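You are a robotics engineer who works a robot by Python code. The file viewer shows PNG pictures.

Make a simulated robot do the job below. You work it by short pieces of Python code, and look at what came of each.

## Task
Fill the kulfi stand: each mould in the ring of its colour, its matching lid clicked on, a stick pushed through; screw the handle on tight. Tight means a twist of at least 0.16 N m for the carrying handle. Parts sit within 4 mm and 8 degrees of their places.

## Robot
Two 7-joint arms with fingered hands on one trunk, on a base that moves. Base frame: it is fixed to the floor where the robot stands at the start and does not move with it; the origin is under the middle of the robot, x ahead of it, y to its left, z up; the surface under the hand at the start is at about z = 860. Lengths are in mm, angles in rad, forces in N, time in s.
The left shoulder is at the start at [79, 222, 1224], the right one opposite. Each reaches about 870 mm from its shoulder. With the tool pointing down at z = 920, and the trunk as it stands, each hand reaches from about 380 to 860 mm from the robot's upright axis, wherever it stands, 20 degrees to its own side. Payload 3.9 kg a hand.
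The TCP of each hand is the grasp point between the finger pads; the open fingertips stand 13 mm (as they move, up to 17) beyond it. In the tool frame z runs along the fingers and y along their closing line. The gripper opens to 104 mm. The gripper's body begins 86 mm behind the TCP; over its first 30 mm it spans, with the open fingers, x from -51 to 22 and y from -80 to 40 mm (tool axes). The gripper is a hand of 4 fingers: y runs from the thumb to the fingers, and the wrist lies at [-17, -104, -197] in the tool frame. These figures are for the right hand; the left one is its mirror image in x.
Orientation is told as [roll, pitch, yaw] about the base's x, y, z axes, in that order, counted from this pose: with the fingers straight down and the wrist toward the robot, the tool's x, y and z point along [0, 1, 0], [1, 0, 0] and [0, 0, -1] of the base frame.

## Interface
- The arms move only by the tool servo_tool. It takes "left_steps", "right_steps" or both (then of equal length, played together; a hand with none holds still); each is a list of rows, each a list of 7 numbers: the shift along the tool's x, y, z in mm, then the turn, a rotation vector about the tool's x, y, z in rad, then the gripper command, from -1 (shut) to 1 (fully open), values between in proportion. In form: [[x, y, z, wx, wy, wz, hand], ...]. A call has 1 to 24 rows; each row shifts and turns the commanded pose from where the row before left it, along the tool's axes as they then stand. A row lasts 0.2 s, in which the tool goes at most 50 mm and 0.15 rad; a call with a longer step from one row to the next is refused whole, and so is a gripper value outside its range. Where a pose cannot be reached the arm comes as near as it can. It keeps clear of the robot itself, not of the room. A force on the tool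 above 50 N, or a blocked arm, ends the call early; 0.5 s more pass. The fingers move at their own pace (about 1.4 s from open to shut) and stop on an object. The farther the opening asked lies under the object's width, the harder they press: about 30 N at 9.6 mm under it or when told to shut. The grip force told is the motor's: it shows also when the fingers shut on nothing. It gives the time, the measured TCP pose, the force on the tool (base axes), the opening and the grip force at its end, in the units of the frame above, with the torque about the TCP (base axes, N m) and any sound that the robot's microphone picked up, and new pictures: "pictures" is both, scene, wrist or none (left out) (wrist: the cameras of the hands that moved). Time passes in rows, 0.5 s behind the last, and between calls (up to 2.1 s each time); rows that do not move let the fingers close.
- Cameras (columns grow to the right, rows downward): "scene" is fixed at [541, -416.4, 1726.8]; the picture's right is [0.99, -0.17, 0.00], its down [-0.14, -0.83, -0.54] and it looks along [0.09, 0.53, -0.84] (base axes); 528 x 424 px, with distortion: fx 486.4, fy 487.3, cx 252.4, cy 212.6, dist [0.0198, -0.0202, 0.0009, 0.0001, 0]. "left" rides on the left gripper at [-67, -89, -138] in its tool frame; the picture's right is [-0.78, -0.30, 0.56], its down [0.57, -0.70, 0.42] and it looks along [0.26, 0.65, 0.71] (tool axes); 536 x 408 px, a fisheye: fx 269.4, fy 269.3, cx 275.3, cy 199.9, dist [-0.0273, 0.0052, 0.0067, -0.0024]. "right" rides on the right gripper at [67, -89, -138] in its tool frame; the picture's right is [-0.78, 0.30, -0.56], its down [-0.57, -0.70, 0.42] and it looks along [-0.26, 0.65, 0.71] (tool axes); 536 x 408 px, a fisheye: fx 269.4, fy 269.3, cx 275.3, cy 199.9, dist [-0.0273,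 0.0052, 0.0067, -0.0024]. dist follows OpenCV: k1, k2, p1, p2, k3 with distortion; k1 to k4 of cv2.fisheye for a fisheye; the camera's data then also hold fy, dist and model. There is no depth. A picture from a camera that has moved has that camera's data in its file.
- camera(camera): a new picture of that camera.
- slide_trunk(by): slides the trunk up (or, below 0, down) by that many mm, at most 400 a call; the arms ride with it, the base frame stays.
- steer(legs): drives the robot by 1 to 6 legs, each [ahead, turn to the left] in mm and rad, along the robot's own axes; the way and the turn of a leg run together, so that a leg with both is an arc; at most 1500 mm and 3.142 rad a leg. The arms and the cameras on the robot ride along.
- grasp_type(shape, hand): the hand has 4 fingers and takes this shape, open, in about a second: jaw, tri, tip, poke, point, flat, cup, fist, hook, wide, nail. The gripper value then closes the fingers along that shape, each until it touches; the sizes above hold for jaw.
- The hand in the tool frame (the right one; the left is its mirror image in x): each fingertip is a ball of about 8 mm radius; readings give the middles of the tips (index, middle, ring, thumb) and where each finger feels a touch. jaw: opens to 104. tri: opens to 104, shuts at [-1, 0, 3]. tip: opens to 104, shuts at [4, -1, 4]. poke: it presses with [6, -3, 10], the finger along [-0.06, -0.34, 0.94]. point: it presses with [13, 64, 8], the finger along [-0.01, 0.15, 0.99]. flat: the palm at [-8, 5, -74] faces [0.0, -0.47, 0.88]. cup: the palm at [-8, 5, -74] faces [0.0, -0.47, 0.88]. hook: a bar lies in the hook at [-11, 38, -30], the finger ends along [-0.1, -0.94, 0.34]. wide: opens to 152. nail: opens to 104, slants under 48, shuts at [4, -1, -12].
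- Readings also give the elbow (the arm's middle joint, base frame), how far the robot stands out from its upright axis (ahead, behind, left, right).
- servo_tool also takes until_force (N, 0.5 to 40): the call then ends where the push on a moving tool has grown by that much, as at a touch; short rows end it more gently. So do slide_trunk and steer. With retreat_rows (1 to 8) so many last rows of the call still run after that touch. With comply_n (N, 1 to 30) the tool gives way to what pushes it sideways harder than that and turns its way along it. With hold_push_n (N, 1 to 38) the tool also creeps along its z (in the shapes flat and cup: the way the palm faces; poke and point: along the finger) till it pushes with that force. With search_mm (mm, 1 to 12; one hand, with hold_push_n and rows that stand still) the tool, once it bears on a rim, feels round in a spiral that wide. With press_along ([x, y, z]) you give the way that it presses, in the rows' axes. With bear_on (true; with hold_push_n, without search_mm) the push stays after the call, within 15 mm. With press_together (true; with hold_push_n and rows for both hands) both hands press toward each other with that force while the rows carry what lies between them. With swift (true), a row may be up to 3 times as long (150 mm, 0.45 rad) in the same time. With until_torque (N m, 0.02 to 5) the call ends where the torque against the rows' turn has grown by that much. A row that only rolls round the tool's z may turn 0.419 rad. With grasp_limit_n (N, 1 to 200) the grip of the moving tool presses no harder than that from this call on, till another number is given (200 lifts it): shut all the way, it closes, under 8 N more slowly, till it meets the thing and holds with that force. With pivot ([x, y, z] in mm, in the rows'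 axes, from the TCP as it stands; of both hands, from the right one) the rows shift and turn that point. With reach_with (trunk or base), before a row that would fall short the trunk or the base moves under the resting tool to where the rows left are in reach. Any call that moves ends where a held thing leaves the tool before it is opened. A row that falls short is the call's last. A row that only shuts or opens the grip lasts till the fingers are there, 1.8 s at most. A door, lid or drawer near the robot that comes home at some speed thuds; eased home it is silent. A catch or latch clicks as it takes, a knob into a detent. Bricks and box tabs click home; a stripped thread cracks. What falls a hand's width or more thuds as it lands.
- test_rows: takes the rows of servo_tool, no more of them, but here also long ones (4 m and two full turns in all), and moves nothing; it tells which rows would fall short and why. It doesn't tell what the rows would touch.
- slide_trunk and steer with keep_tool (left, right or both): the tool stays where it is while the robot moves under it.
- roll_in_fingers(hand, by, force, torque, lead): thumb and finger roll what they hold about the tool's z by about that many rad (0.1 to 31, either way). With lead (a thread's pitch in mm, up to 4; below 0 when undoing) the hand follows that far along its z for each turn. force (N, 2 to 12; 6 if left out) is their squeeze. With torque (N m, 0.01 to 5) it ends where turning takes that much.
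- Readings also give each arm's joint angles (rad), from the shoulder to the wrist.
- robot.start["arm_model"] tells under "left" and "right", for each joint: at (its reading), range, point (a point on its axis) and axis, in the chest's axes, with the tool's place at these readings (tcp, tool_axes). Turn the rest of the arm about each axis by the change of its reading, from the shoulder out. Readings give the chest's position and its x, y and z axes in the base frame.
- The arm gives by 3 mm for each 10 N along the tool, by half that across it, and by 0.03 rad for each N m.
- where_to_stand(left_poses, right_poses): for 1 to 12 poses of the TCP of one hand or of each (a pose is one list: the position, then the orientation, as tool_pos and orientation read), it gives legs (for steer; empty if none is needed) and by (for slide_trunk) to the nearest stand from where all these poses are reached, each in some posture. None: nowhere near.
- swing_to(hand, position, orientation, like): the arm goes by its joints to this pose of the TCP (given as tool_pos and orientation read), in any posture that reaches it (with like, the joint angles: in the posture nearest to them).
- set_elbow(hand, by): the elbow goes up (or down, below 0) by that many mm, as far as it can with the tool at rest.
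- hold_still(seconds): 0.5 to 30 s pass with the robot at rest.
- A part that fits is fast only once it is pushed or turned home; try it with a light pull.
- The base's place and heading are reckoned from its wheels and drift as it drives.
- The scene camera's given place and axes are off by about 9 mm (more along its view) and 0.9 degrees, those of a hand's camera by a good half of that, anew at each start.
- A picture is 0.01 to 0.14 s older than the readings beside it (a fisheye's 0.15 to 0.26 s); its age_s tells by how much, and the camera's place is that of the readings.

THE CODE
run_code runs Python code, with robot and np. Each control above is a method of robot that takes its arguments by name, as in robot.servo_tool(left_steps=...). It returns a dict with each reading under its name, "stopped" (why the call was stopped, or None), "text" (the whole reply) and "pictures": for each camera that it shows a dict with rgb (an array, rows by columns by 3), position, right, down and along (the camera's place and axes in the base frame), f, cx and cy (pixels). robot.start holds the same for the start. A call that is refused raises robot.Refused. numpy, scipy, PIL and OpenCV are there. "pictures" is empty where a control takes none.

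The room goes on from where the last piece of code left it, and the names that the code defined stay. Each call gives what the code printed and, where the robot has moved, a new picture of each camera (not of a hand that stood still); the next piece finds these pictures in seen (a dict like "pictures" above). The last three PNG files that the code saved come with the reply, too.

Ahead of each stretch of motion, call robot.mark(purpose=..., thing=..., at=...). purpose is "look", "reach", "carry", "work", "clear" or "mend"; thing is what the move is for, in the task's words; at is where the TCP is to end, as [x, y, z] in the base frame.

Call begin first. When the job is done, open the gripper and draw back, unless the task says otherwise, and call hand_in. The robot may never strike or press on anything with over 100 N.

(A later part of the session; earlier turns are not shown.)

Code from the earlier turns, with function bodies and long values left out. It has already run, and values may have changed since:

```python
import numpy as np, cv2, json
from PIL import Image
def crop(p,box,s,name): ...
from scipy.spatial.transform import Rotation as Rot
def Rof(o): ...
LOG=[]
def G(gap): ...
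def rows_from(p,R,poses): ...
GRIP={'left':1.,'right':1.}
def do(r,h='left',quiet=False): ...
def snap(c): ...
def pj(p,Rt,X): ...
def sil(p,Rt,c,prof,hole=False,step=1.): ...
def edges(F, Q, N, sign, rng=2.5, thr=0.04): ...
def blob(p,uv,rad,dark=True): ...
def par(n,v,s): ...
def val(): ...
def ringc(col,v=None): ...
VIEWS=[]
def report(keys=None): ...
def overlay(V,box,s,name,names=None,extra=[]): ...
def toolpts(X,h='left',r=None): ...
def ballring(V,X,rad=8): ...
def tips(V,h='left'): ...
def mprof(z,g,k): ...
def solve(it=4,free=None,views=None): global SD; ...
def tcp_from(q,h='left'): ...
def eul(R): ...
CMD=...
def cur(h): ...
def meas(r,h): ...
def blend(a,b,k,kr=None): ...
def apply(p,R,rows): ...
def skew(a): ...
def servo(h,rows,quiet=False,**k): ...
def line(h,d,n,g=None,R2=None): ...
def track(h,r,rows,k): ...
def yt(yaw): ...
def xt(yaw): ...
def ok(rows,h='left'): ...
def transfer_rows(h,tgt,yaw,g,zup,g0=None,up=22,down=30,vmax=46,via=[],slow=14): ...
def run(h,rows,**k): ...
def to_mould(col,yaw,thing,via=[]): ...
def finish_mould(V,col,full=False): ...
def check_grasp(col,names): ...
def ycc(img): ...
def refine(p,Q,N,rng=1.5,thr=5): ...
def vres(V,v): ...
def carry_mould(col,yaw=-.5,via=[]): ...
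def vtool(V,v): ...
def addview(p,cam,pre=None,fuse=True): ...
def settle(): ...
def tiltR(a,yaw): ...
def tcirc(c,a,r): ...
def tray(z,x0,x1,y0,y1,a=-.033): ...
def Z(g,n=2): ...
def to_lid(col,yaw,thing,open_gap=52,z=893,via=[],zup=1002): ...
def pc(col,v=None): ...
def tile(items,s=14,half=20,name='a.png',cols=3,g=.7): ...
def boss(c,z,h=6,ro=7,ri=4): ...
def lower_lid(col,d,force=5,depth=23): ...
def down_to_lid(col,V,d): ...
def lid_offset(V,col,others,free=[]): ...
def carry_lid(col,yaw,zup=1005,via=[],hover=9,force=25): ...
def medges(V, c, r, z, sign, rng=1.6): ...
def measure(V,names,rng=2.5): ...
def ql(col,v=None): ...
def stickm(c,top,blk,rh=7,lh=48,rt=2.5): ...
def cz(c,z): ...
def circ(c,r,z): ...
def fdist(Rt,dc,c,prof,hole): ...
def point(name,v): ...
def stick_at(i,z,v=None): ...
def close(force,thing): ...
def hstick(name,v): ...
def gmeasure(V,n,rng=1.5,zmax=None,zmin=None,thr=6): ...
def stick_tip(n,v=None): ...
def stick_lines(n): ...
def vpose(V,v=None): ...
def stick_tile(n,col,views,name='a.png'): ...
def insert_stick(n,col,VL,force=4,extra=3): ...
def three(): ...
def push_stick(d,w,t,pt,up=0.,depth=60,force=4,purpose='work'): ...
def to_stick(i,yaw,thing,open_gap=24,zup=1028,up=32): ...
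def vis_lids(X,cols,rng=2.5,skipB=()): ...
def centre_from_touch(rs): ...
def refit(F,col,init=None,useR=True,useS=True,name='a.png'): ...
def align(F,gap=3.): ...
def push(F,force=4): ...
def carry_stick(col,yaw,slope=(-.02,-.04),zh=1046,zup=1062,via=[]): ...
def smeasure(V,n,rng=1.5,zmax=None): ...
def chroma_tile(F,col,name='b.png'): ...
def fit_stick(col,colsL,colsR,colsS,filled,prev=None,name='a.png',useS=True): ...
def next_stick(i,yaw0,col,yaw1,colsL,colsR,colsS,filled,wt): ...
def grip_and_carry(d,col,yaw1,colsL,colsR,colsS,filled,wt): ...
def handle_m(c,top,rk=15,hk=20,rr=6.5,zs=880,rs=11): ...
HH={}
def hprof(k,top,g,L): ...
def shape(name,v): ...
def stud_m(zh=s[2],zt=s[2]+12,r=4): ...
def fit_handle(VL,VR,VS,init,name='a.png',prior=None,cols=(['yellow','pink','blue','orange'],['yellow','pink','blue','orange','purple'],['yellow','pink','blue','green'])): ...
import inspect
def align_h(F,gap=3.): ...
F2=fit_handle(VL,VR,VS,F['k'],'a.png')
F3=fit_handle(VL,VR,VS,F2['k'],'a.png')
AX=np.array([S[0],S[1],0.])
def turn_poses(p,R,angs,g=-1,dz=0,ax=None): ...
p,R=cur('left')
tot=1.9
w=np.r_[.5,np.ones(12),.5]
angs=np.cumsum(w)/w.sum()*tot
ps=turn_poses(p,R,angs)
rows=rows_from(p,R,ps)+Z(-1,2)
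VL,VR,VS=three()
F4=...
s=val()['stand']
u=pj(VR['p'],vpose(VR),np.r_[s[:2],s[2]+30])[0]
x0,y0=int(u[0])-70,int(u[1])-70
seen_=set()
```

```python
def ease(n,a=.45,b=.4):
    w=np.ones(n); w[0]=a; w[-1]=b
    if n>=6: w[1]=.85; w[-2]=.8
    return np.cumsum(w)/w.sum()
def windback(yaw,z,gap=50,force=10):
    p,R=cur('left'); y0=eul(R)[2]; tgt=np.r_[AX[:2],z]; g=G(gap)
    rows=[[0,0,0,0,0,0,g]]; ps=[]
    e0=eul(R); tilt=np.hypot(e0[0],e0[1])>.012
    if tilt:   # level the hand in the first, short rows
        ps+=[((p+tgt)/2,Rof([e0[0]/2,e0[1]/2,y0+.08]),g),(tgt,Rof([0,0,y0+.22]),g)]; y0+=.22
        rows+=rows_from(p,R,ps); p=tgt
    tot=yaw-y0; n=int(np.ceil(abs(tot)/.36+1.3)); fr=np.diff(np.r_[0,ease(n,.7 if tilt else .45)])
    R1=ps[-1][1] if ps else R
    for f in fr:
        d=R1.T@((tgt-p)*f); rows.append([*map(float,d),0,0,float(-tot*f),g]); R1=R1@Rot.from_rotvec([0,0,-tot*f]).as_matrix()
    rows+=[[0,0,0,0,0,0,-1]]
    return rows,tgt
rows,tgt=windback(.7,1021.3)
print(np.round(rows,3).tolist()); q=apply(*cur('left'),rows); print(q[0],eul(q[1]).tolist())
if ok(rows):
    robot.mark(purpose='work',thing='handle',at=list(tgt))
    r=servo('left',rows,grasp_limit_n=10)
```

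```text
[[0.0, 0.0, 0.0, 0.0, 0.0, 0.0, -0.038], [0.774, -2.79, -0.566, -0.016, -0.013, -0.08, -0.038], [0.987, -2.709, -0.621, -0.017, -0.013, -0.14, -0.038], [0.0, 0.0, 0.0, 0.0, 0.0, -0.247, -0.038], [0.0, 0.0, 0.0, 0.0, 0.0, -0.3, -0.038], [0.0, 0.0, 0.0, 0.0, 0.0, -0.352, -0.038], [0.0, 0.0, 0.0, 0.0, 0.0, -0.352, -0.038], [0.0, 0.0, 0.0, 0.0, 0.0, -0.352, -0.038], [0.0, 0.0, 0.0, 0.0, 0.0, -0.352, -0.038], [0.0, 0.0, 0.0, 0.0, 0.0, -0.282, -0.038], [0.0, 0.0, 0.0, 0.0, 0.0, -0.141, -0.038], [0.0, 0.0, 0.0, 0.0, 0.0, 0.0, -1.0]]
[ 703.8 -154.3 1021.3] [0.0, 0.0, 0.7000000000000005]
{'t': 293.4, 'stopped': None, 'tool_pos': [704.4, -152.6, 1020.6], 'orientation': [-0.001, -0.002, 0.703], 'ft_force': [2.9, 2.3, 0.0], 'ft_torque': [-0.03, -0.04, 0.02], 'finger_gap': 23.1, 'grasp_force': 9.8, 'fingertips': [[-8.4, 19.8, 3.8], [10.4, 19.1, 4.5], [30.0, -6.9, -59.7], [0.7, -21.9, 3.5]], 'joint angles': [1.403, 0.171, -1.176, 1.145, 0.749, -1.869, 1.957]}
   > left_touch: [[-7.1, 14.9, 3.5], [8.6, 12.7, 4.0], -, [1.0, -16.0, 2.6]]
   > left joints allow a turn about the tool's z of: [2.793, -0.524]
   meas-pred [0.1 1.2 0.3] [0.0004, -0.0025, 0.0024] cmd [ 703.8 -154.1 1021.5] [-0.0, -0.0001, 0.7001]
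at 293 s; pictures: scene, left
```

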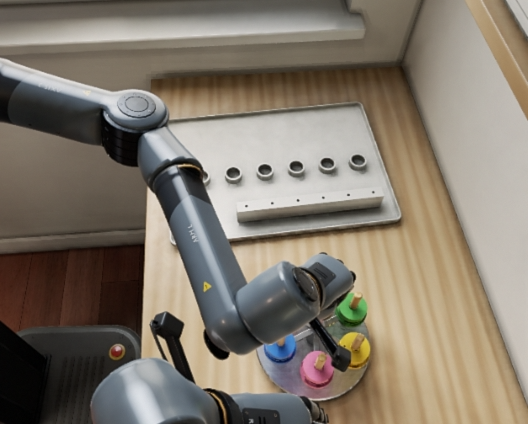

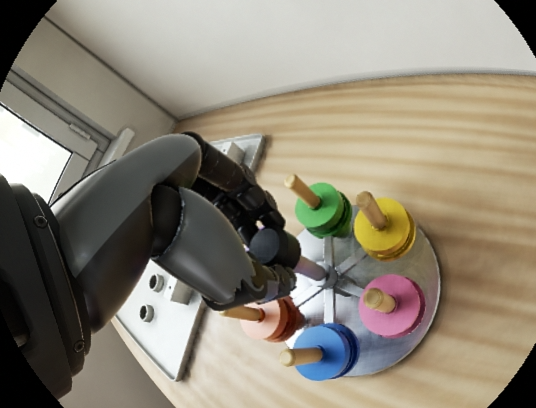

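```python
def stroke(yaw_end,step=.22,tq=.15,push=3,**k):
    p,R=cur('left'); tot=eul(R)[2]-yaw_end; n=min(22,int(np.ceil(tot/step+1.3))); fr=np.diff(np.r_[0,ease(n)])
    rows=[[0,0,0,0,0,float(tot*f),-1] for f in fr]+Z(-1,2)
    if not ok(rows): return None
    robot.mark(purpose='work',thing='handle',at=list(p+[0,0,-1]))
    r=robot.servo_tool(left_steps=rows,hold_push_n=push,until_torque=tq,**k); GRIP['left']=-1; do(r)
    if r['stopped']:
        m=blend(meas(r,'left'),tcp_from(snap('left'),'left'),.5); CMD['left']=(np.r_[p[:2],m[0][2]],Rof([0,0,eul(m[1])[2]]))
    else: track('left',r,rows,dict(hold_push_n=1))
    print('cmd',CMD['left'][0],eul(CMD['left'][1]).tolist()); return r
r=stroke(-1.92)
VL,VR,VS=three()
F5=fit_handle(VL,VR,VS,[0.3,0,0,0,-8],'a.png',cols=(['green','purple','blue','orange'],['pink','blue','orange','purple'],['yellow','pink','blue','orange'])); del VIEWS[-3:]
```

```text
{'t': 296.8, 'stopped': None, 'tool_pos': [703.9, -154.8, 1020.1], 'orientation': [0.006, -0.003, -1.927], 'ft_force': [4.1, 1.2, 3.4], 'ft_torque': [0.03, -0.02, 0.03], 'finger_gap': 23.1, 'grasp_force': 10.1, 'fingertips': [[-7.5, 17.5, 3.0], [10.6, 17.2, 4.1], [30.1, -4.5, -63.6], [0.4, -23.9, 3.2]], 'joint angles': [1.389, 0.33, -0.888, 0.885, 1.756, -1.405, -1.044]}
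   > left_mean force: [4.58, 0.2, 3.16]
   > left_touch: [[-6.4, 13.4, 4.0], [8.3, 11.6, 4.0], -, [0.6, -16.6, 2.7]]
   > right_mean force: [-0.21, -0.48, 0.08]
   > left joints allow a turn about the tool's z of: [0.175, -3.142]
cmd [ 703.6 -154.3 1019.5] [0.0003359810045995282, -9.144826843887621e-05, -1.9203045336411027]
[-0.621, -1.797, -0.006, -0.006, -8.276] foot [ 703.8 -155.6  931.4] to stud top [-0.1  1.3  8.2] w [0.001, 0.002, -0.0] tcp [ 703.6 -157.4 1020.5]
at 297 s; pictures: scene, left, a.png
```

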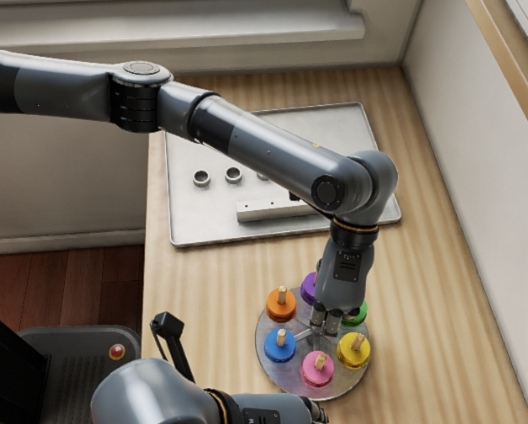

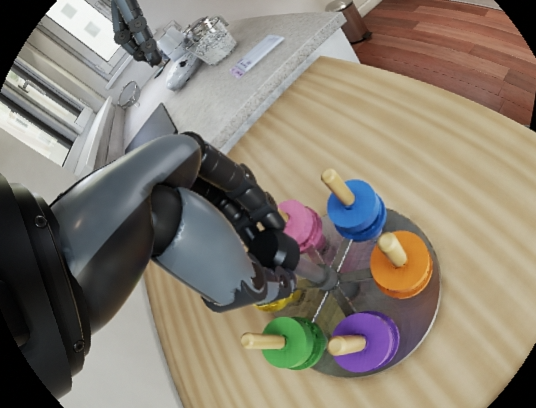

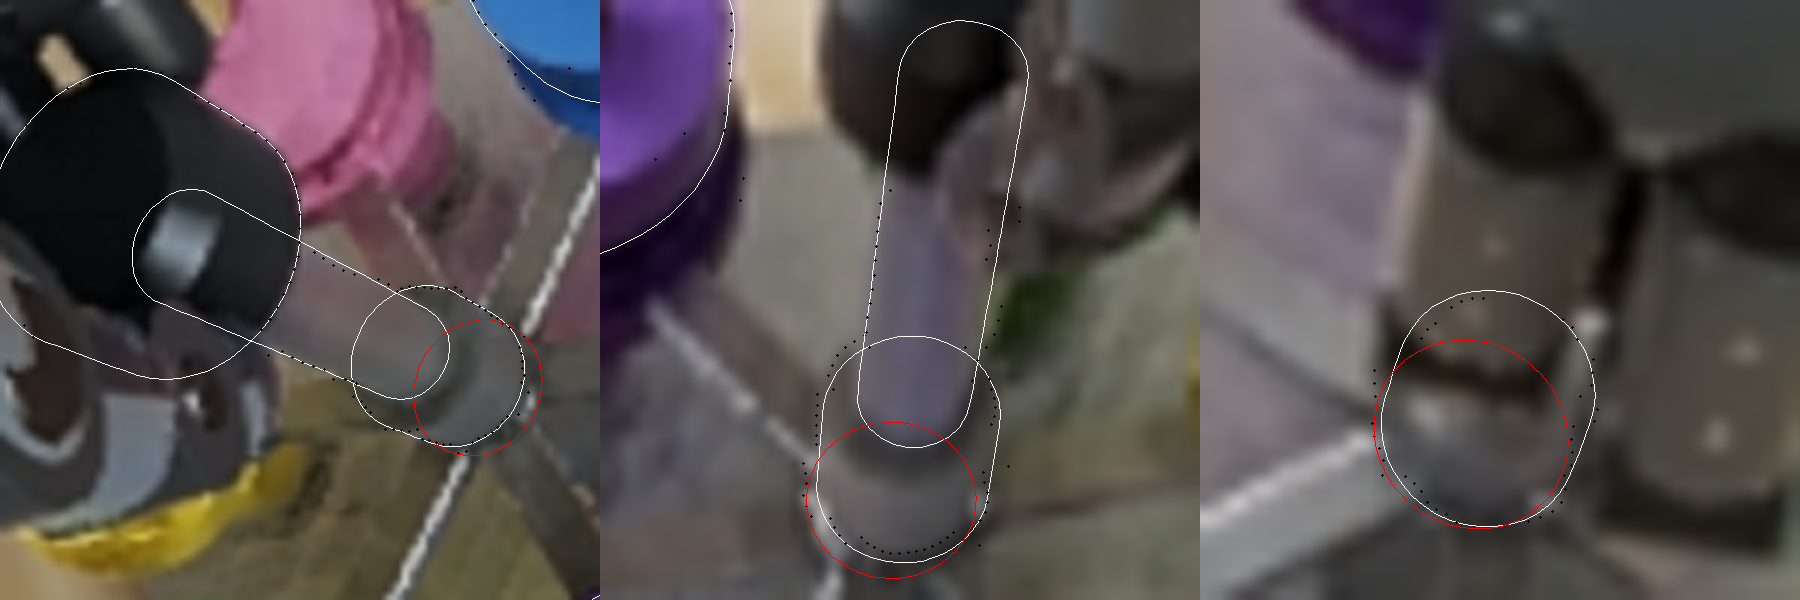

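```python
ZF={}
def cycle(z,force=10,**k):
    rows,tgt=windback(.7,z,gap=46)
    if not ok(rows): return
    robot.mark(purpose='work',thing='handle',at=list(tgt))
    r=servo('left',rows,grasp_limit_n=force,quiet=True)
    print(r['stopped'],r['left_finger_gap'],r['left_grasp_force'],r['left_ft_force'],r['left_ft_torque'],r['left_touch'])
    if r['stopped'] or not 18<r['left_finger_gap']<28 : return r
    return stroke(-1.92,**k)
VR5=VR
r=cycle(1020.3)
VL,VR,VS=three()
if not r['stopped']:
    F6=fit_handle(VL,VR,VS,F5['k'],'a.png',cols=(['green','purple','blue','orange'],['pink','blue','orange','purple'],['yellow','pink','blue','orange']))
del VIEWS[-3:]
```

```text
None 25.7 7.1 [1.5, 1.2, 0.1] [-0.02, 0.03, -0.03] [[-7.4, 16.4, 4.3], [8.2, 13.6, 3.4], None, [-1.1, -14.5, 2.4]]
{'t': 306.2, 'stopped': None, 'tool_pos': [706.8, -153.9, 1018.0], 'orientation': [0.011, 0.0, -1.921], 'ft_force': [5.6, 0.5, 2.0], 'ft_torque': [0.0, 0.01, 0.0], 'finger_gap': 24.1, 'grasp_force': 10.3, 'fingertips': [[-8.4, 18.9, 4.5], [10.9, 18.4, 4.1], [30.0, -5.4, -63.6], [-0.7, -21.4, 2.3]], 'joint angles': [1.395, 0.339, -0.906, 0.892, 1.766, -1.393, -1.038]}
   > left_mean force: [5.23, 0.37, 2.27]
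   > left_touch: [[-6.2, 15.2, 4.5], [7.7, 12.5, 4.3], -, [-0.4, -16.0, 3.0]]
   > right_mean force: [-0.08, -0.25, 0.0]
   > left joints allow a turn about the tool's z of: [0.175, -3.142]
cmd [ 703.9 -154.1 1018.6] [0.0009822150799059237, 0.00020373635263237766, -1.920020752323568]
[-1.705, -0.852, -0.01, -0.001, -8.808] foot [ 703.9 -155.5  930.8] to stud top [-0.1  1.2  8.8] w [0.002, 0.001, -0.0] tcp [ 705.  -156.7 1019.4]
at 306 s; pictures: scene, a.png
```

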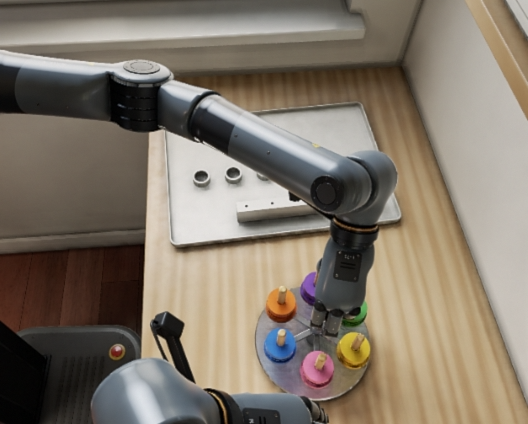

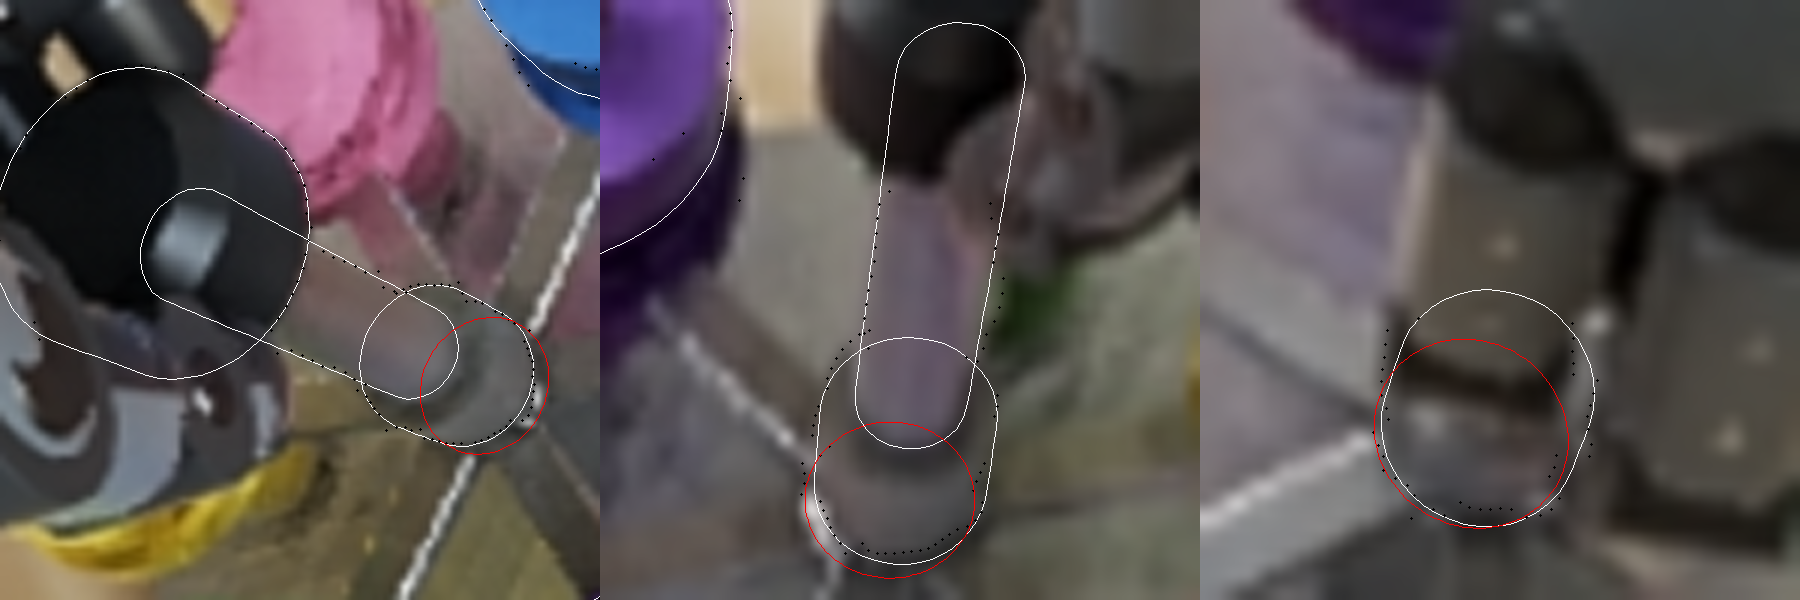

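```python
Fs=[F2,F3,F4,F5,F6]
ims=[];im2=[]
for F_ in Fs:
    a=np.clip(F_['VR']['p']['rgb'],0,255)[100:185,88:138]; a=((a/255)**.7*255).astype(np.uint8)
    a=cv2.resize(a,None,fx=8,fy=8,interpolation=cv2.INTER_CUBIC)
    for y in range(0,a.shape[0],40): a[y,::8]=(255,0,0)
    ims.append(a)
Image.fromarray(np.hstack(ims)).save('a.png')
for F_ in Fs[2:]:
    X=F_['VL']; u=pj(X['p'],vpose(X),np.r_[AX[:2],932])[0]; print(u)
    M=np.array([[14,0,300-14*u[0]],[0,14,300-14*u[1]]],float)
    a=((np.clip(X['p']['rgb'],0,255)/255)**.7*255).astype(np.uint8)
    im2.append(cv2.warpAffine(a,M,(600,600),flags=cv2.INTER_CUBIC))
Image.fromarray(np.hstack(im2)).save('b.png')
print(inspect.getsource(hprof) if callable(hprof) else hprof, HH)
for F_ in Fs: print(F_['pt'][2]-F_['k'][4], F_['t'])
```

```text
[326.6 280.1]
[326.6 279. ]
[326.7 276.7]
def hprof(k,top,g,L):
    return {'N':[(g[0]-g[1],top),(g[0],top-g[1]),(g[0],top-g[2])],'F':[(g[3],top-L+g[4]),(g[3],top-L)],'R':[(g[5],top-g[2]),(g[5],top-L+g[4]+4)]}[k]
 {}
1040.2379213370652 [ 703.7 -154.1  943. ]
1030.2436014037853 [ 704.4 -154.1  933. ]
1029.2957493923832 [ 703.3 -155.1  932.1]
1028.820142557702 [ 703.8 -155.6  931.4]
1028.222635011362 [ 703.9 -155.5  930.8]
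at 306 s; pictures: a.png, b.png
```

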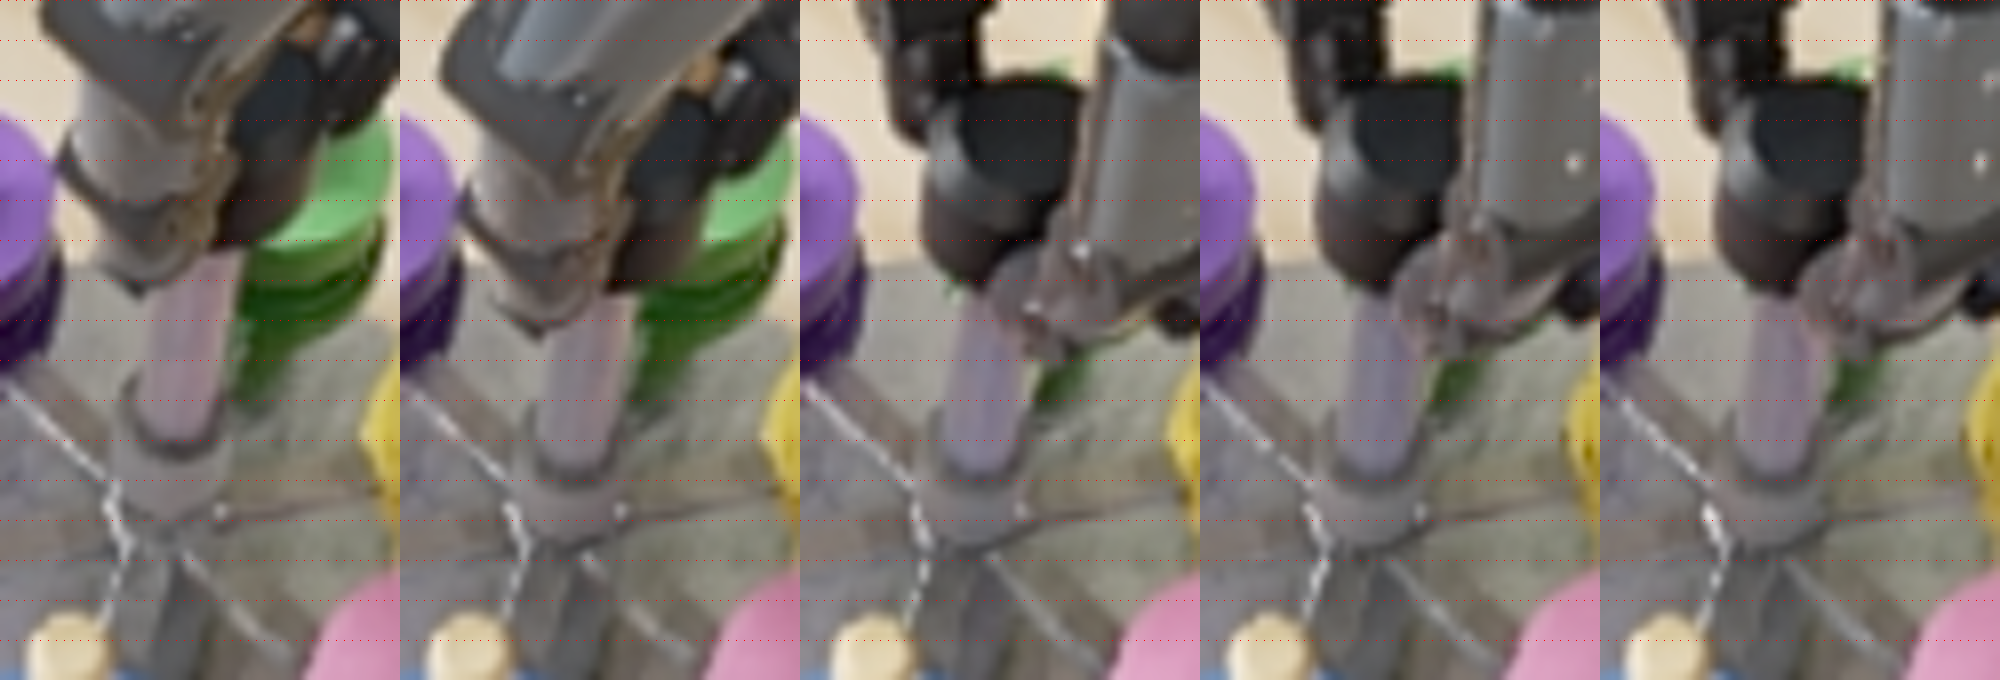

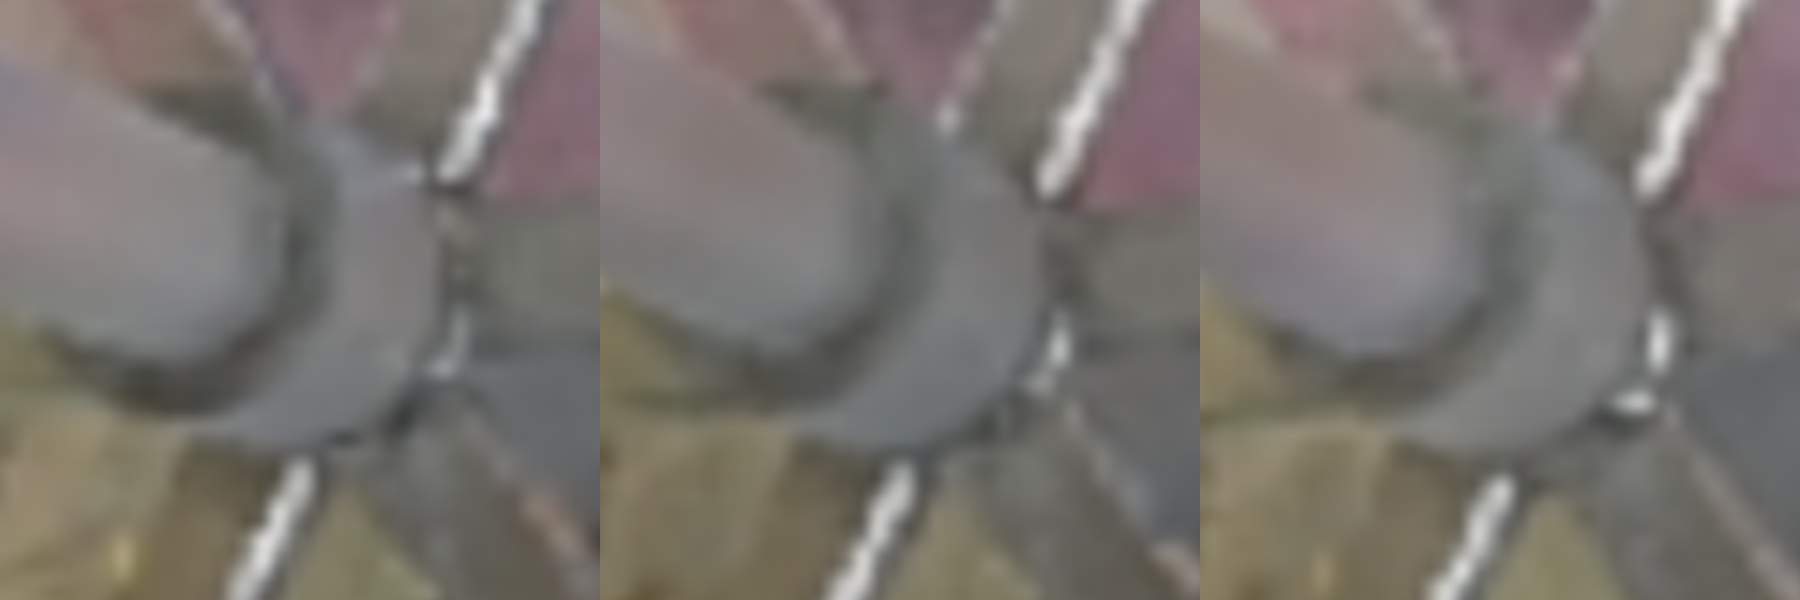

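```python
def shift_of(A,B,c,h=9):
    x,y=int(round(c[0])),int(round(c[1])); a=A[y-h:y+h+1,x-h:x+h+1].astype(np.float32)
    from scipy.optimize import least_squares
    from scipy.ndimage import map_coordinates, gaussian_filter
    yy,xx=np.mgrid[y-h:y+h+1,x-h:x+h+1]
    Bs=[gaussian_filter(B[...,i].astype(float),.7) for i in range(3)]; a=np.stack([gaussian_filter(A[...,i].astype(float),.7)[y-h:y+h+1,x-h:x+h+1] for i in range(3)],-1)
    f=lambda q:(np.stack([map_coordinates(b,[yy+q[1],xx+q[0]],order=3) for b in Bs],-1)*q[2]-a).ravel()
    return least_squares(f,[0,0,1.],loss='soft_l1',f_scale=5,diff_step=None,x_scale=[1,1,.05]).x[:2]
def stand_motion(Va,Vb,cols):
    A,B=np.asarray(Va['p']['rgb']),np.asarray(Vb['p']['rgb']); Rt=vpose(Va); J=[];y=[]
    for c in cols:
        P=np.r_[ringc(c)[:2],LIDZ]; u=pj(Va['p'],Rt,P)[0]; d=shift_of(A,B,u,20 if Va['p']['rgb'].shape[1]==536 else 16)
        Jx=(pj(Va['p'],Rt,P+[1,0,0])[0]-u); Jy=(pj(Va['p'],Rt,P+[0,1,0])[0]-u); m=np.linalg.solve(np.c_[Jx,Jy],d); rr=P[:2]-AX[:2]
        J+=[[1,0,-rr[1]],[0,1,rr[0]]]; y+=list(m)
    q,res,_,_=np.linalg.lstsq(np.array(J),np.array(y),rcond=None); return np.round([q[0],q[1],np.degrees(q[2])],2).tolist(), np.round(np.sqrt(res/len(y)),2).tolist()
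LIDZ=955.
for F_ in Fs[1:]:
    print('right',stand_motion(F2['VR'],F_['VR'],['orange','blue','pink']),'scene',stand_motion(F2['VS'],F_['VS'],['blue','pink','yellow']))
```

```text
right ([-0.01, -0.06, -0.01], [0.01]) scene ([-0.6, -0.21, 0.52], [0.2])
right ([0.17, -0.73, 0.11], [0.09]) scene ([0.24, 0.04, -0.14], [0.11])
right ([-0.07, -0.13, 0.16], [0.11]) scene ([0.21, 0.03, -0.11], [0.11])
right ([-0.1, 0.09, 0.16], [0.12]) scene ([0.18, 0.04, -0.09], [0.14])
at 306 s; pictures: none, as the robot has not moved
```

```python
def look_h(prev,name='a.png'):
    VL,VR,VS=three(); yaw=eul(cur('left')[1])[2]
    cl=['green','purple','blue','orange'] if yaw<-1.3 else (['yellow','pink','blue','orange'] if yaw<.3 else ['green','yellow','pink','blue'])
    try: F=fit_handle(VL,VR,VS,prev['k'],name,cols=(cl,['pink','blue','orange','purple'],['yellow','pink','blue','orange']))
    finally: del VIEWS[-3:]
    print('knob top',round(F['pt'][2]-F['k'][4],2),'stand',stand_motion(F2['VR'],VR,['orange','blue','pink'])); return F
r=cycle(1019.5,step=.25)
F7=look_h(F6)
```

```text
None 26.7 6.8 [1.1, 1.1, 0.6] [0.04, 0.0, 0.01] [[-7.3, 17.1, 3.7], [8.2, 15.0, 3.6], None, [-0.1, -13.9, 1.3]]
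{'t': 314.3, 'stopped': None, 'tool_pos': [704.2, -153.0, 1016.3], 'orientation': [0.005, 0.0, -1.919], 'ft_force': [5.4, 1.5, 3.7], 'ft_torque': [0.01, -0.02, 0.05], 'finger_gap': 25.4, 'grasp_force': 10.1, 'fingertips': [[-9.2, 19.7, 3.5], [9.6, 17.5, 3.4], [30.4, -4.0, -64.5], [-0.2, -20.4, 3.0]], 'joint angles': [1.398, 0.34, -0.923, 0.885, 1.785, -1.386, -1.04]}
   > left_mean force: [5.62, 2.51, 2.99]
   > left_touch: [[-6.0, 15.1, 3.9], [9.3, 12.2, 2.8], -, [-0.3, -15.4, 3.2]]
   > right_mean force: [-0.25, 0.06, -0.11]
   > left joints allow a turn about the tool's z of: [0.175, -3.142]
cmd [ 703.5 -154.3 1016.1] [0.0007912833720462586, 0.0007943598133550722, -1.9199452219561577]
[-0.432, 0.536, -0.017, -0.028, -9.198] foot [ 703.7 -154.1  929. ] to stud top [ 0.1 -0.2 10.6] w [-0.029, -0.002, 0.0] tcp [ 704.4 -156.2 1017.2]
knob top 1026.4 stand ([-0.1, 0.07, 0.15], [0.13])
at 314 s; pictures: scene, a.png
```

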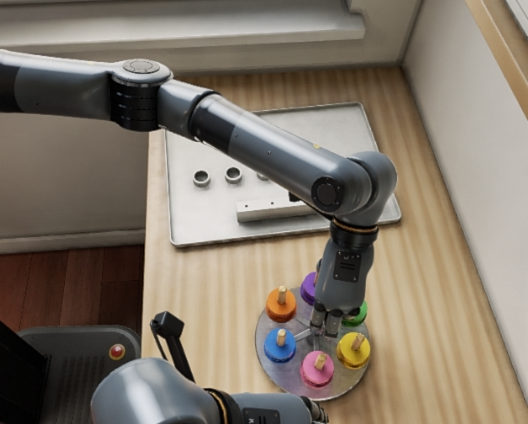

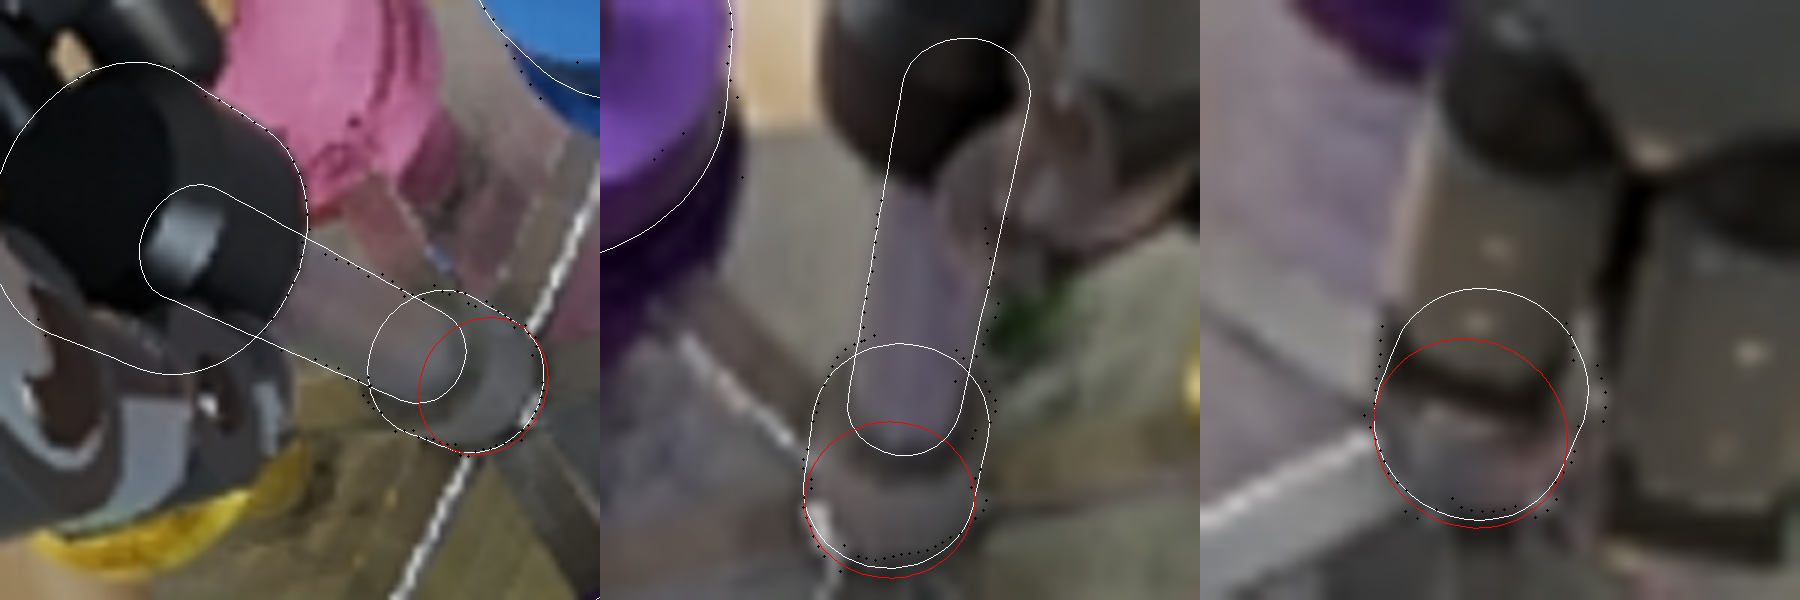

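```python
AX0=AX.copy(); AX=np.array([704.6,-154.1,0])
r=cycle(1018.6,step=.24)
F8=look_h(F6)
```

```text
None 25.2 7.3 [0.8, 0.7, 0.8] [0.0, -0.03, 0.01] [[-7.0, 14.9, 3.8], [7.4, 14.5, 4.7], None, [-0.7, -15.5, 2.7]]
{'t': 322.6, 'stopped': None, 'tool_pos': [706.0, -153.7, 1015.5], 'orientation': [0.006, -0.003, -1.921], 'ft_force': [4.7, 1.6, 3.1], 'ft_torque': [0.02, -0.04, 0.02], 'finger_gap': 25.2, 'grasp_force': 10.5, 'fingertips': [[-8.7, 19.2, 4.0], [11.1, 18.8, 3.0], [30.5, -4.6, -63.5], [-0.2, -22.3, 2.5]], 'joint angles': [1.401, 0.34, -0.935, 0.878, 1.799, -1.379, -1.051]}
   > left_mean force: [3.62, 2.22, 2.7]
   > left_touch: [[-6.2, 14.7, 4.1], [7.4, 13.1, 2.3], -, [-1.5, -15.6, 3.0]]
   > right_mean force: [0.44, -0.43, 0.21]
   > left joints allow a turn about the tool's z of: [0.175, -3.142]
cmd [ 704.  -154.3 1015.6] [0.0013014591987459134, 0.0009142693432033777, -1.9200402081639467]
[-0.7, 0.046, -0.021, -0.025, -9.662] foot [ 703.6 -154.4  928.9] to stud top [ 0.2  0.1 10.7] w [-0.024, -0.006, 0.0] tcp [ 704.8 -156.6 1016.7]
knob top 1026.32 stand ([0.07, 0.07, 0.18], [0.11])
at 323 s; pictures: scene, a.png
```

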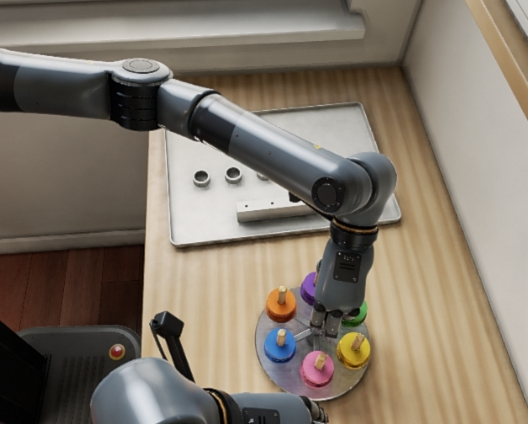

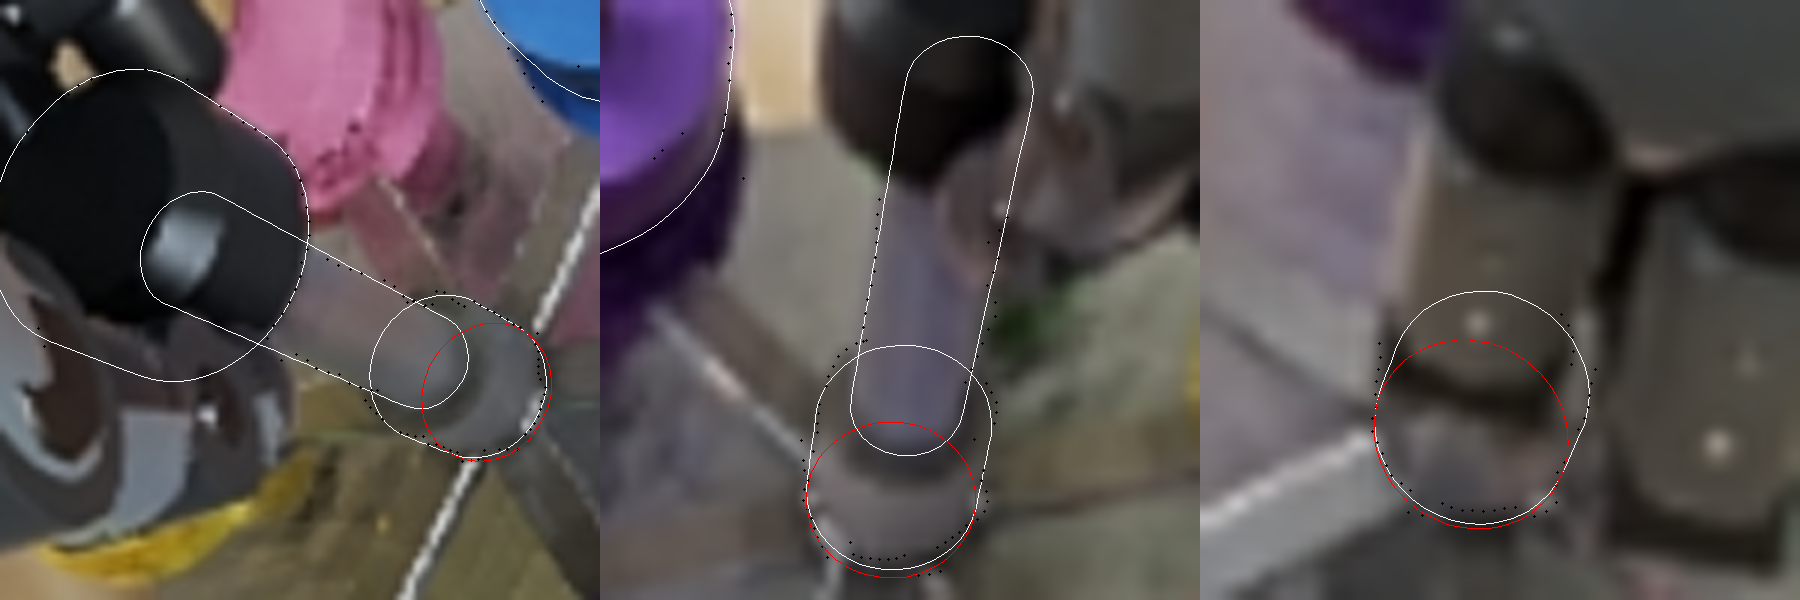

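```python
from scipy.ndimage import map_coordinates
def edge_y(img,x0,x1,y0,y1):
    a=np.asarray(img,float).mean(2)[y0:y1,x0:x1].mean(1); lo,hi=a[:2].mean(),a[-2:].mean()
    return y0+np.sum((hi-a)/(hi-lo))
def edge_x(img,x0,x1,y0,y1):
    a=np.asarray(img,float).mean(2)[y0:y1,x0:x1].mean(0); lo,hi=a[:2].mean(),a[-2:].mean()
    return x0+np.sum((hi-a)/(hi-lo))
def knob_px(F_):
    I=F_['VR']['p']['rgb']
    return np.round([edge_y(I,112,115,106,114),edge_y(I,109,112,133,141),edge_x(I,99,107,124,129),edge_y(I,108,112,157,164)],2).tolist()
Fs=[F4,F5,F6,F7,F8]
for F_ in Fs: print(knob_px(F_))
X=F8['VR']; Rt=vpose(X)
for z in (1027,1007,943): 
    u=pj(X['p'],Rt,np.r_[AX0[:2],z])[0]; print(z,u,(pj(X['p'],Rt,np.r_[AX0[:2],z-1])[0]-u).round(3).tolist())
ims=[]
for F_ in Fs:
    a=np.clip(F_['VR']['p']['rgb'],0,255)[100:185,88:138]; a=((a/255)**.7*255).astype(np.uint8)
    a=cv2.resize(a,None,fx=8,fy=8,interpolation=cv2.INTER_CUBIC)
    for y in range(0,a.shape[0],40): a[y,::8]=(255,0,0)
    ims.append(a)
Image.fromarray(np.hstack(ims)).save('a.png')
```

```text
[109.03, 136.64, 103.2, 146.07]
[108.96, 137.16, 102.59, -435.36]
[109.09, 137.33, 102.48, 141.94]
[109.59, 137.8, 102.52, 148.92]
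[109.71, 137.9, 102.52, 149.8]
1027 [115.  117.1] [-0.109, 0.563]
1007 [113.  127.9] [-0.091, 0.516]
943 [108.5 156.8] [-0.051, 0.393]
at 323 s; pictures: a.png
```

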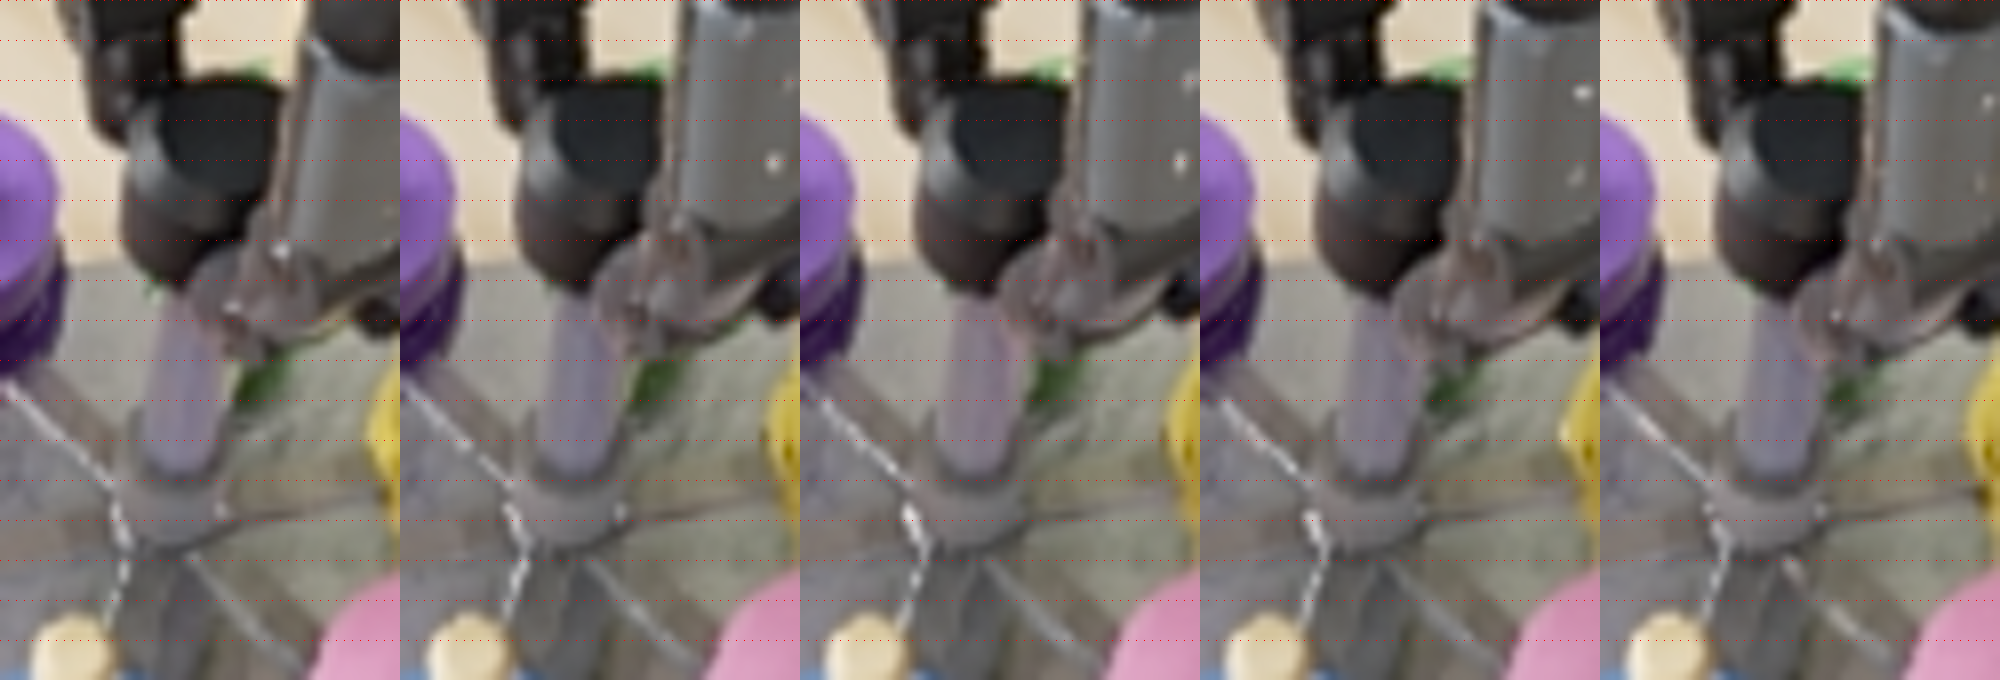

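```python
zz=1018.0; FF=[]
for i in range(2):
    r=cycle(zz,step=.24); zz-=.5
    F_=look_h(F6); FF.append(F_); print(knob_px(F_))
    if r['stopped'] or abs(r['left_ft_torque'][2])>.1 or abs(stand_motion(F2['VR'],F_['VR'],['orange','blue','pink'])[0][2])>2: break
```

```text
None 26.8 6.9 [0.0, 1.1, 0.2] [0.0, -0.02, 0.0] [[-6.2, 15.6, 3.2], [8.3, 13.7, 3.8], None, [0.0, -14.9, 2.4]]
{'t': 330.5, 'stopped': None, 'tool_pos': [704.1, -154.5, 1014.5], 'orientation': [0.005, -0.008, -1.918], 'ft_force': [2.3, 2.5, 3.7], 'ft_torque': [0.01, -0.02, 0.01], 'finger_gap': 25.9, 'grasp_force': 10.3, 'fingertips': [[-9.2, 19.3, 2.1], [10.5, 17.8, 2.5], [29.6, -3.6, -63.9], [-0.4, -22.4, 2.5]], 'joint angles': [1.408, 0.344, -0.949, 0.876, 1.819, -1.372, -1.052]}
   > left_mean force: [2.85, 3.69, 3.15]
   > left_touch: [[-6.5, 13.6, 3.1], [8.3, 13.2, 3.2], -, [1.0, -16.1, 2.8]]
   > right_mean force: [-0.16, 0.09, -0.34]
   > left joints allow a turn about the tool's z of: [0.175, -3.142]
cmd [ 704.1 -154.4 1013.9] [0.00130469207696704, 0.0008830135400272887, -1.9199532729098223]
[-0.243, -0.115, -0.013, -0.03, -10.032] foot [ 703.7 -154.6  927.9] to stud top [ 0.1  0.3 11.7] w [-0.021, -0.0, 0.0] tcp [ 703.9 -156.6 1015.3]
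knob top 1025.29 stand ([0.15, -0.27, 0.16], [0.12])
[110.32, 138.15, 102.85, 156.28]
None 27.6 10.1 [0.3, 0.2, -1.3] [0.0, -0.02, 0.01] [[-6.6, 16.1, 2.9], [8.1, 13.8, 3.5], None, [0.6, -14.2, 2.6]]
{'t': 338.4, 'stopped': None, 'tool_pos': [705.4, -154.1, 1017.2], 'orientation': [0.002, -0.007, -1.919], 'ft_force': [3.1, 1.4, 3.2], 'ft_torque': [-0.02, -0.02, 0.06], 'finger_gap': 25.4, 'grasp_force': 9.6, 'fingertips': [[-9.0, 19.5, 3.4], [11.0, 18.7, 2.7], [30.6, -4.7, -63.7], [0.1, -22.1, 2.4]], 'joint angles': [1.412, 0.344, -0.946, 0.869, 1.82, -1.377, -1.052]}
   > left_mean force: [3.85, 2.29, 3.24]
   > left_touch: [[-5.6, 15.5, 3.3], [8.0, 13.1, 3.0], -, [-0.3, -15.6, 3.1]]
   > right_mean force: [0.05, 0.33, -0.23]
   > left joints allow a turn about the tool's z of: [0.175, -3.142]
cmd [ 703.9 -154.3 1015.8] [0.001006204823947865, 0.0012498077088147763, -1.9199724475302702]
[-1.068, 0.013, -0.011, -0.026, -9.275] foot [ 703.7 -154.6  928.2] to stud top [ 0.1  0.3 11.4] w [-0.019, -0.001, 0.0] tcp [ 704.8 -156.6 1016.4]
knob top 1025.65 stand ([-0.03, -0.39, 0.12], [0.1])
[110.55, 138.39, 102.71, 158.56]
at 338 s; pictures: scene, a.png
```

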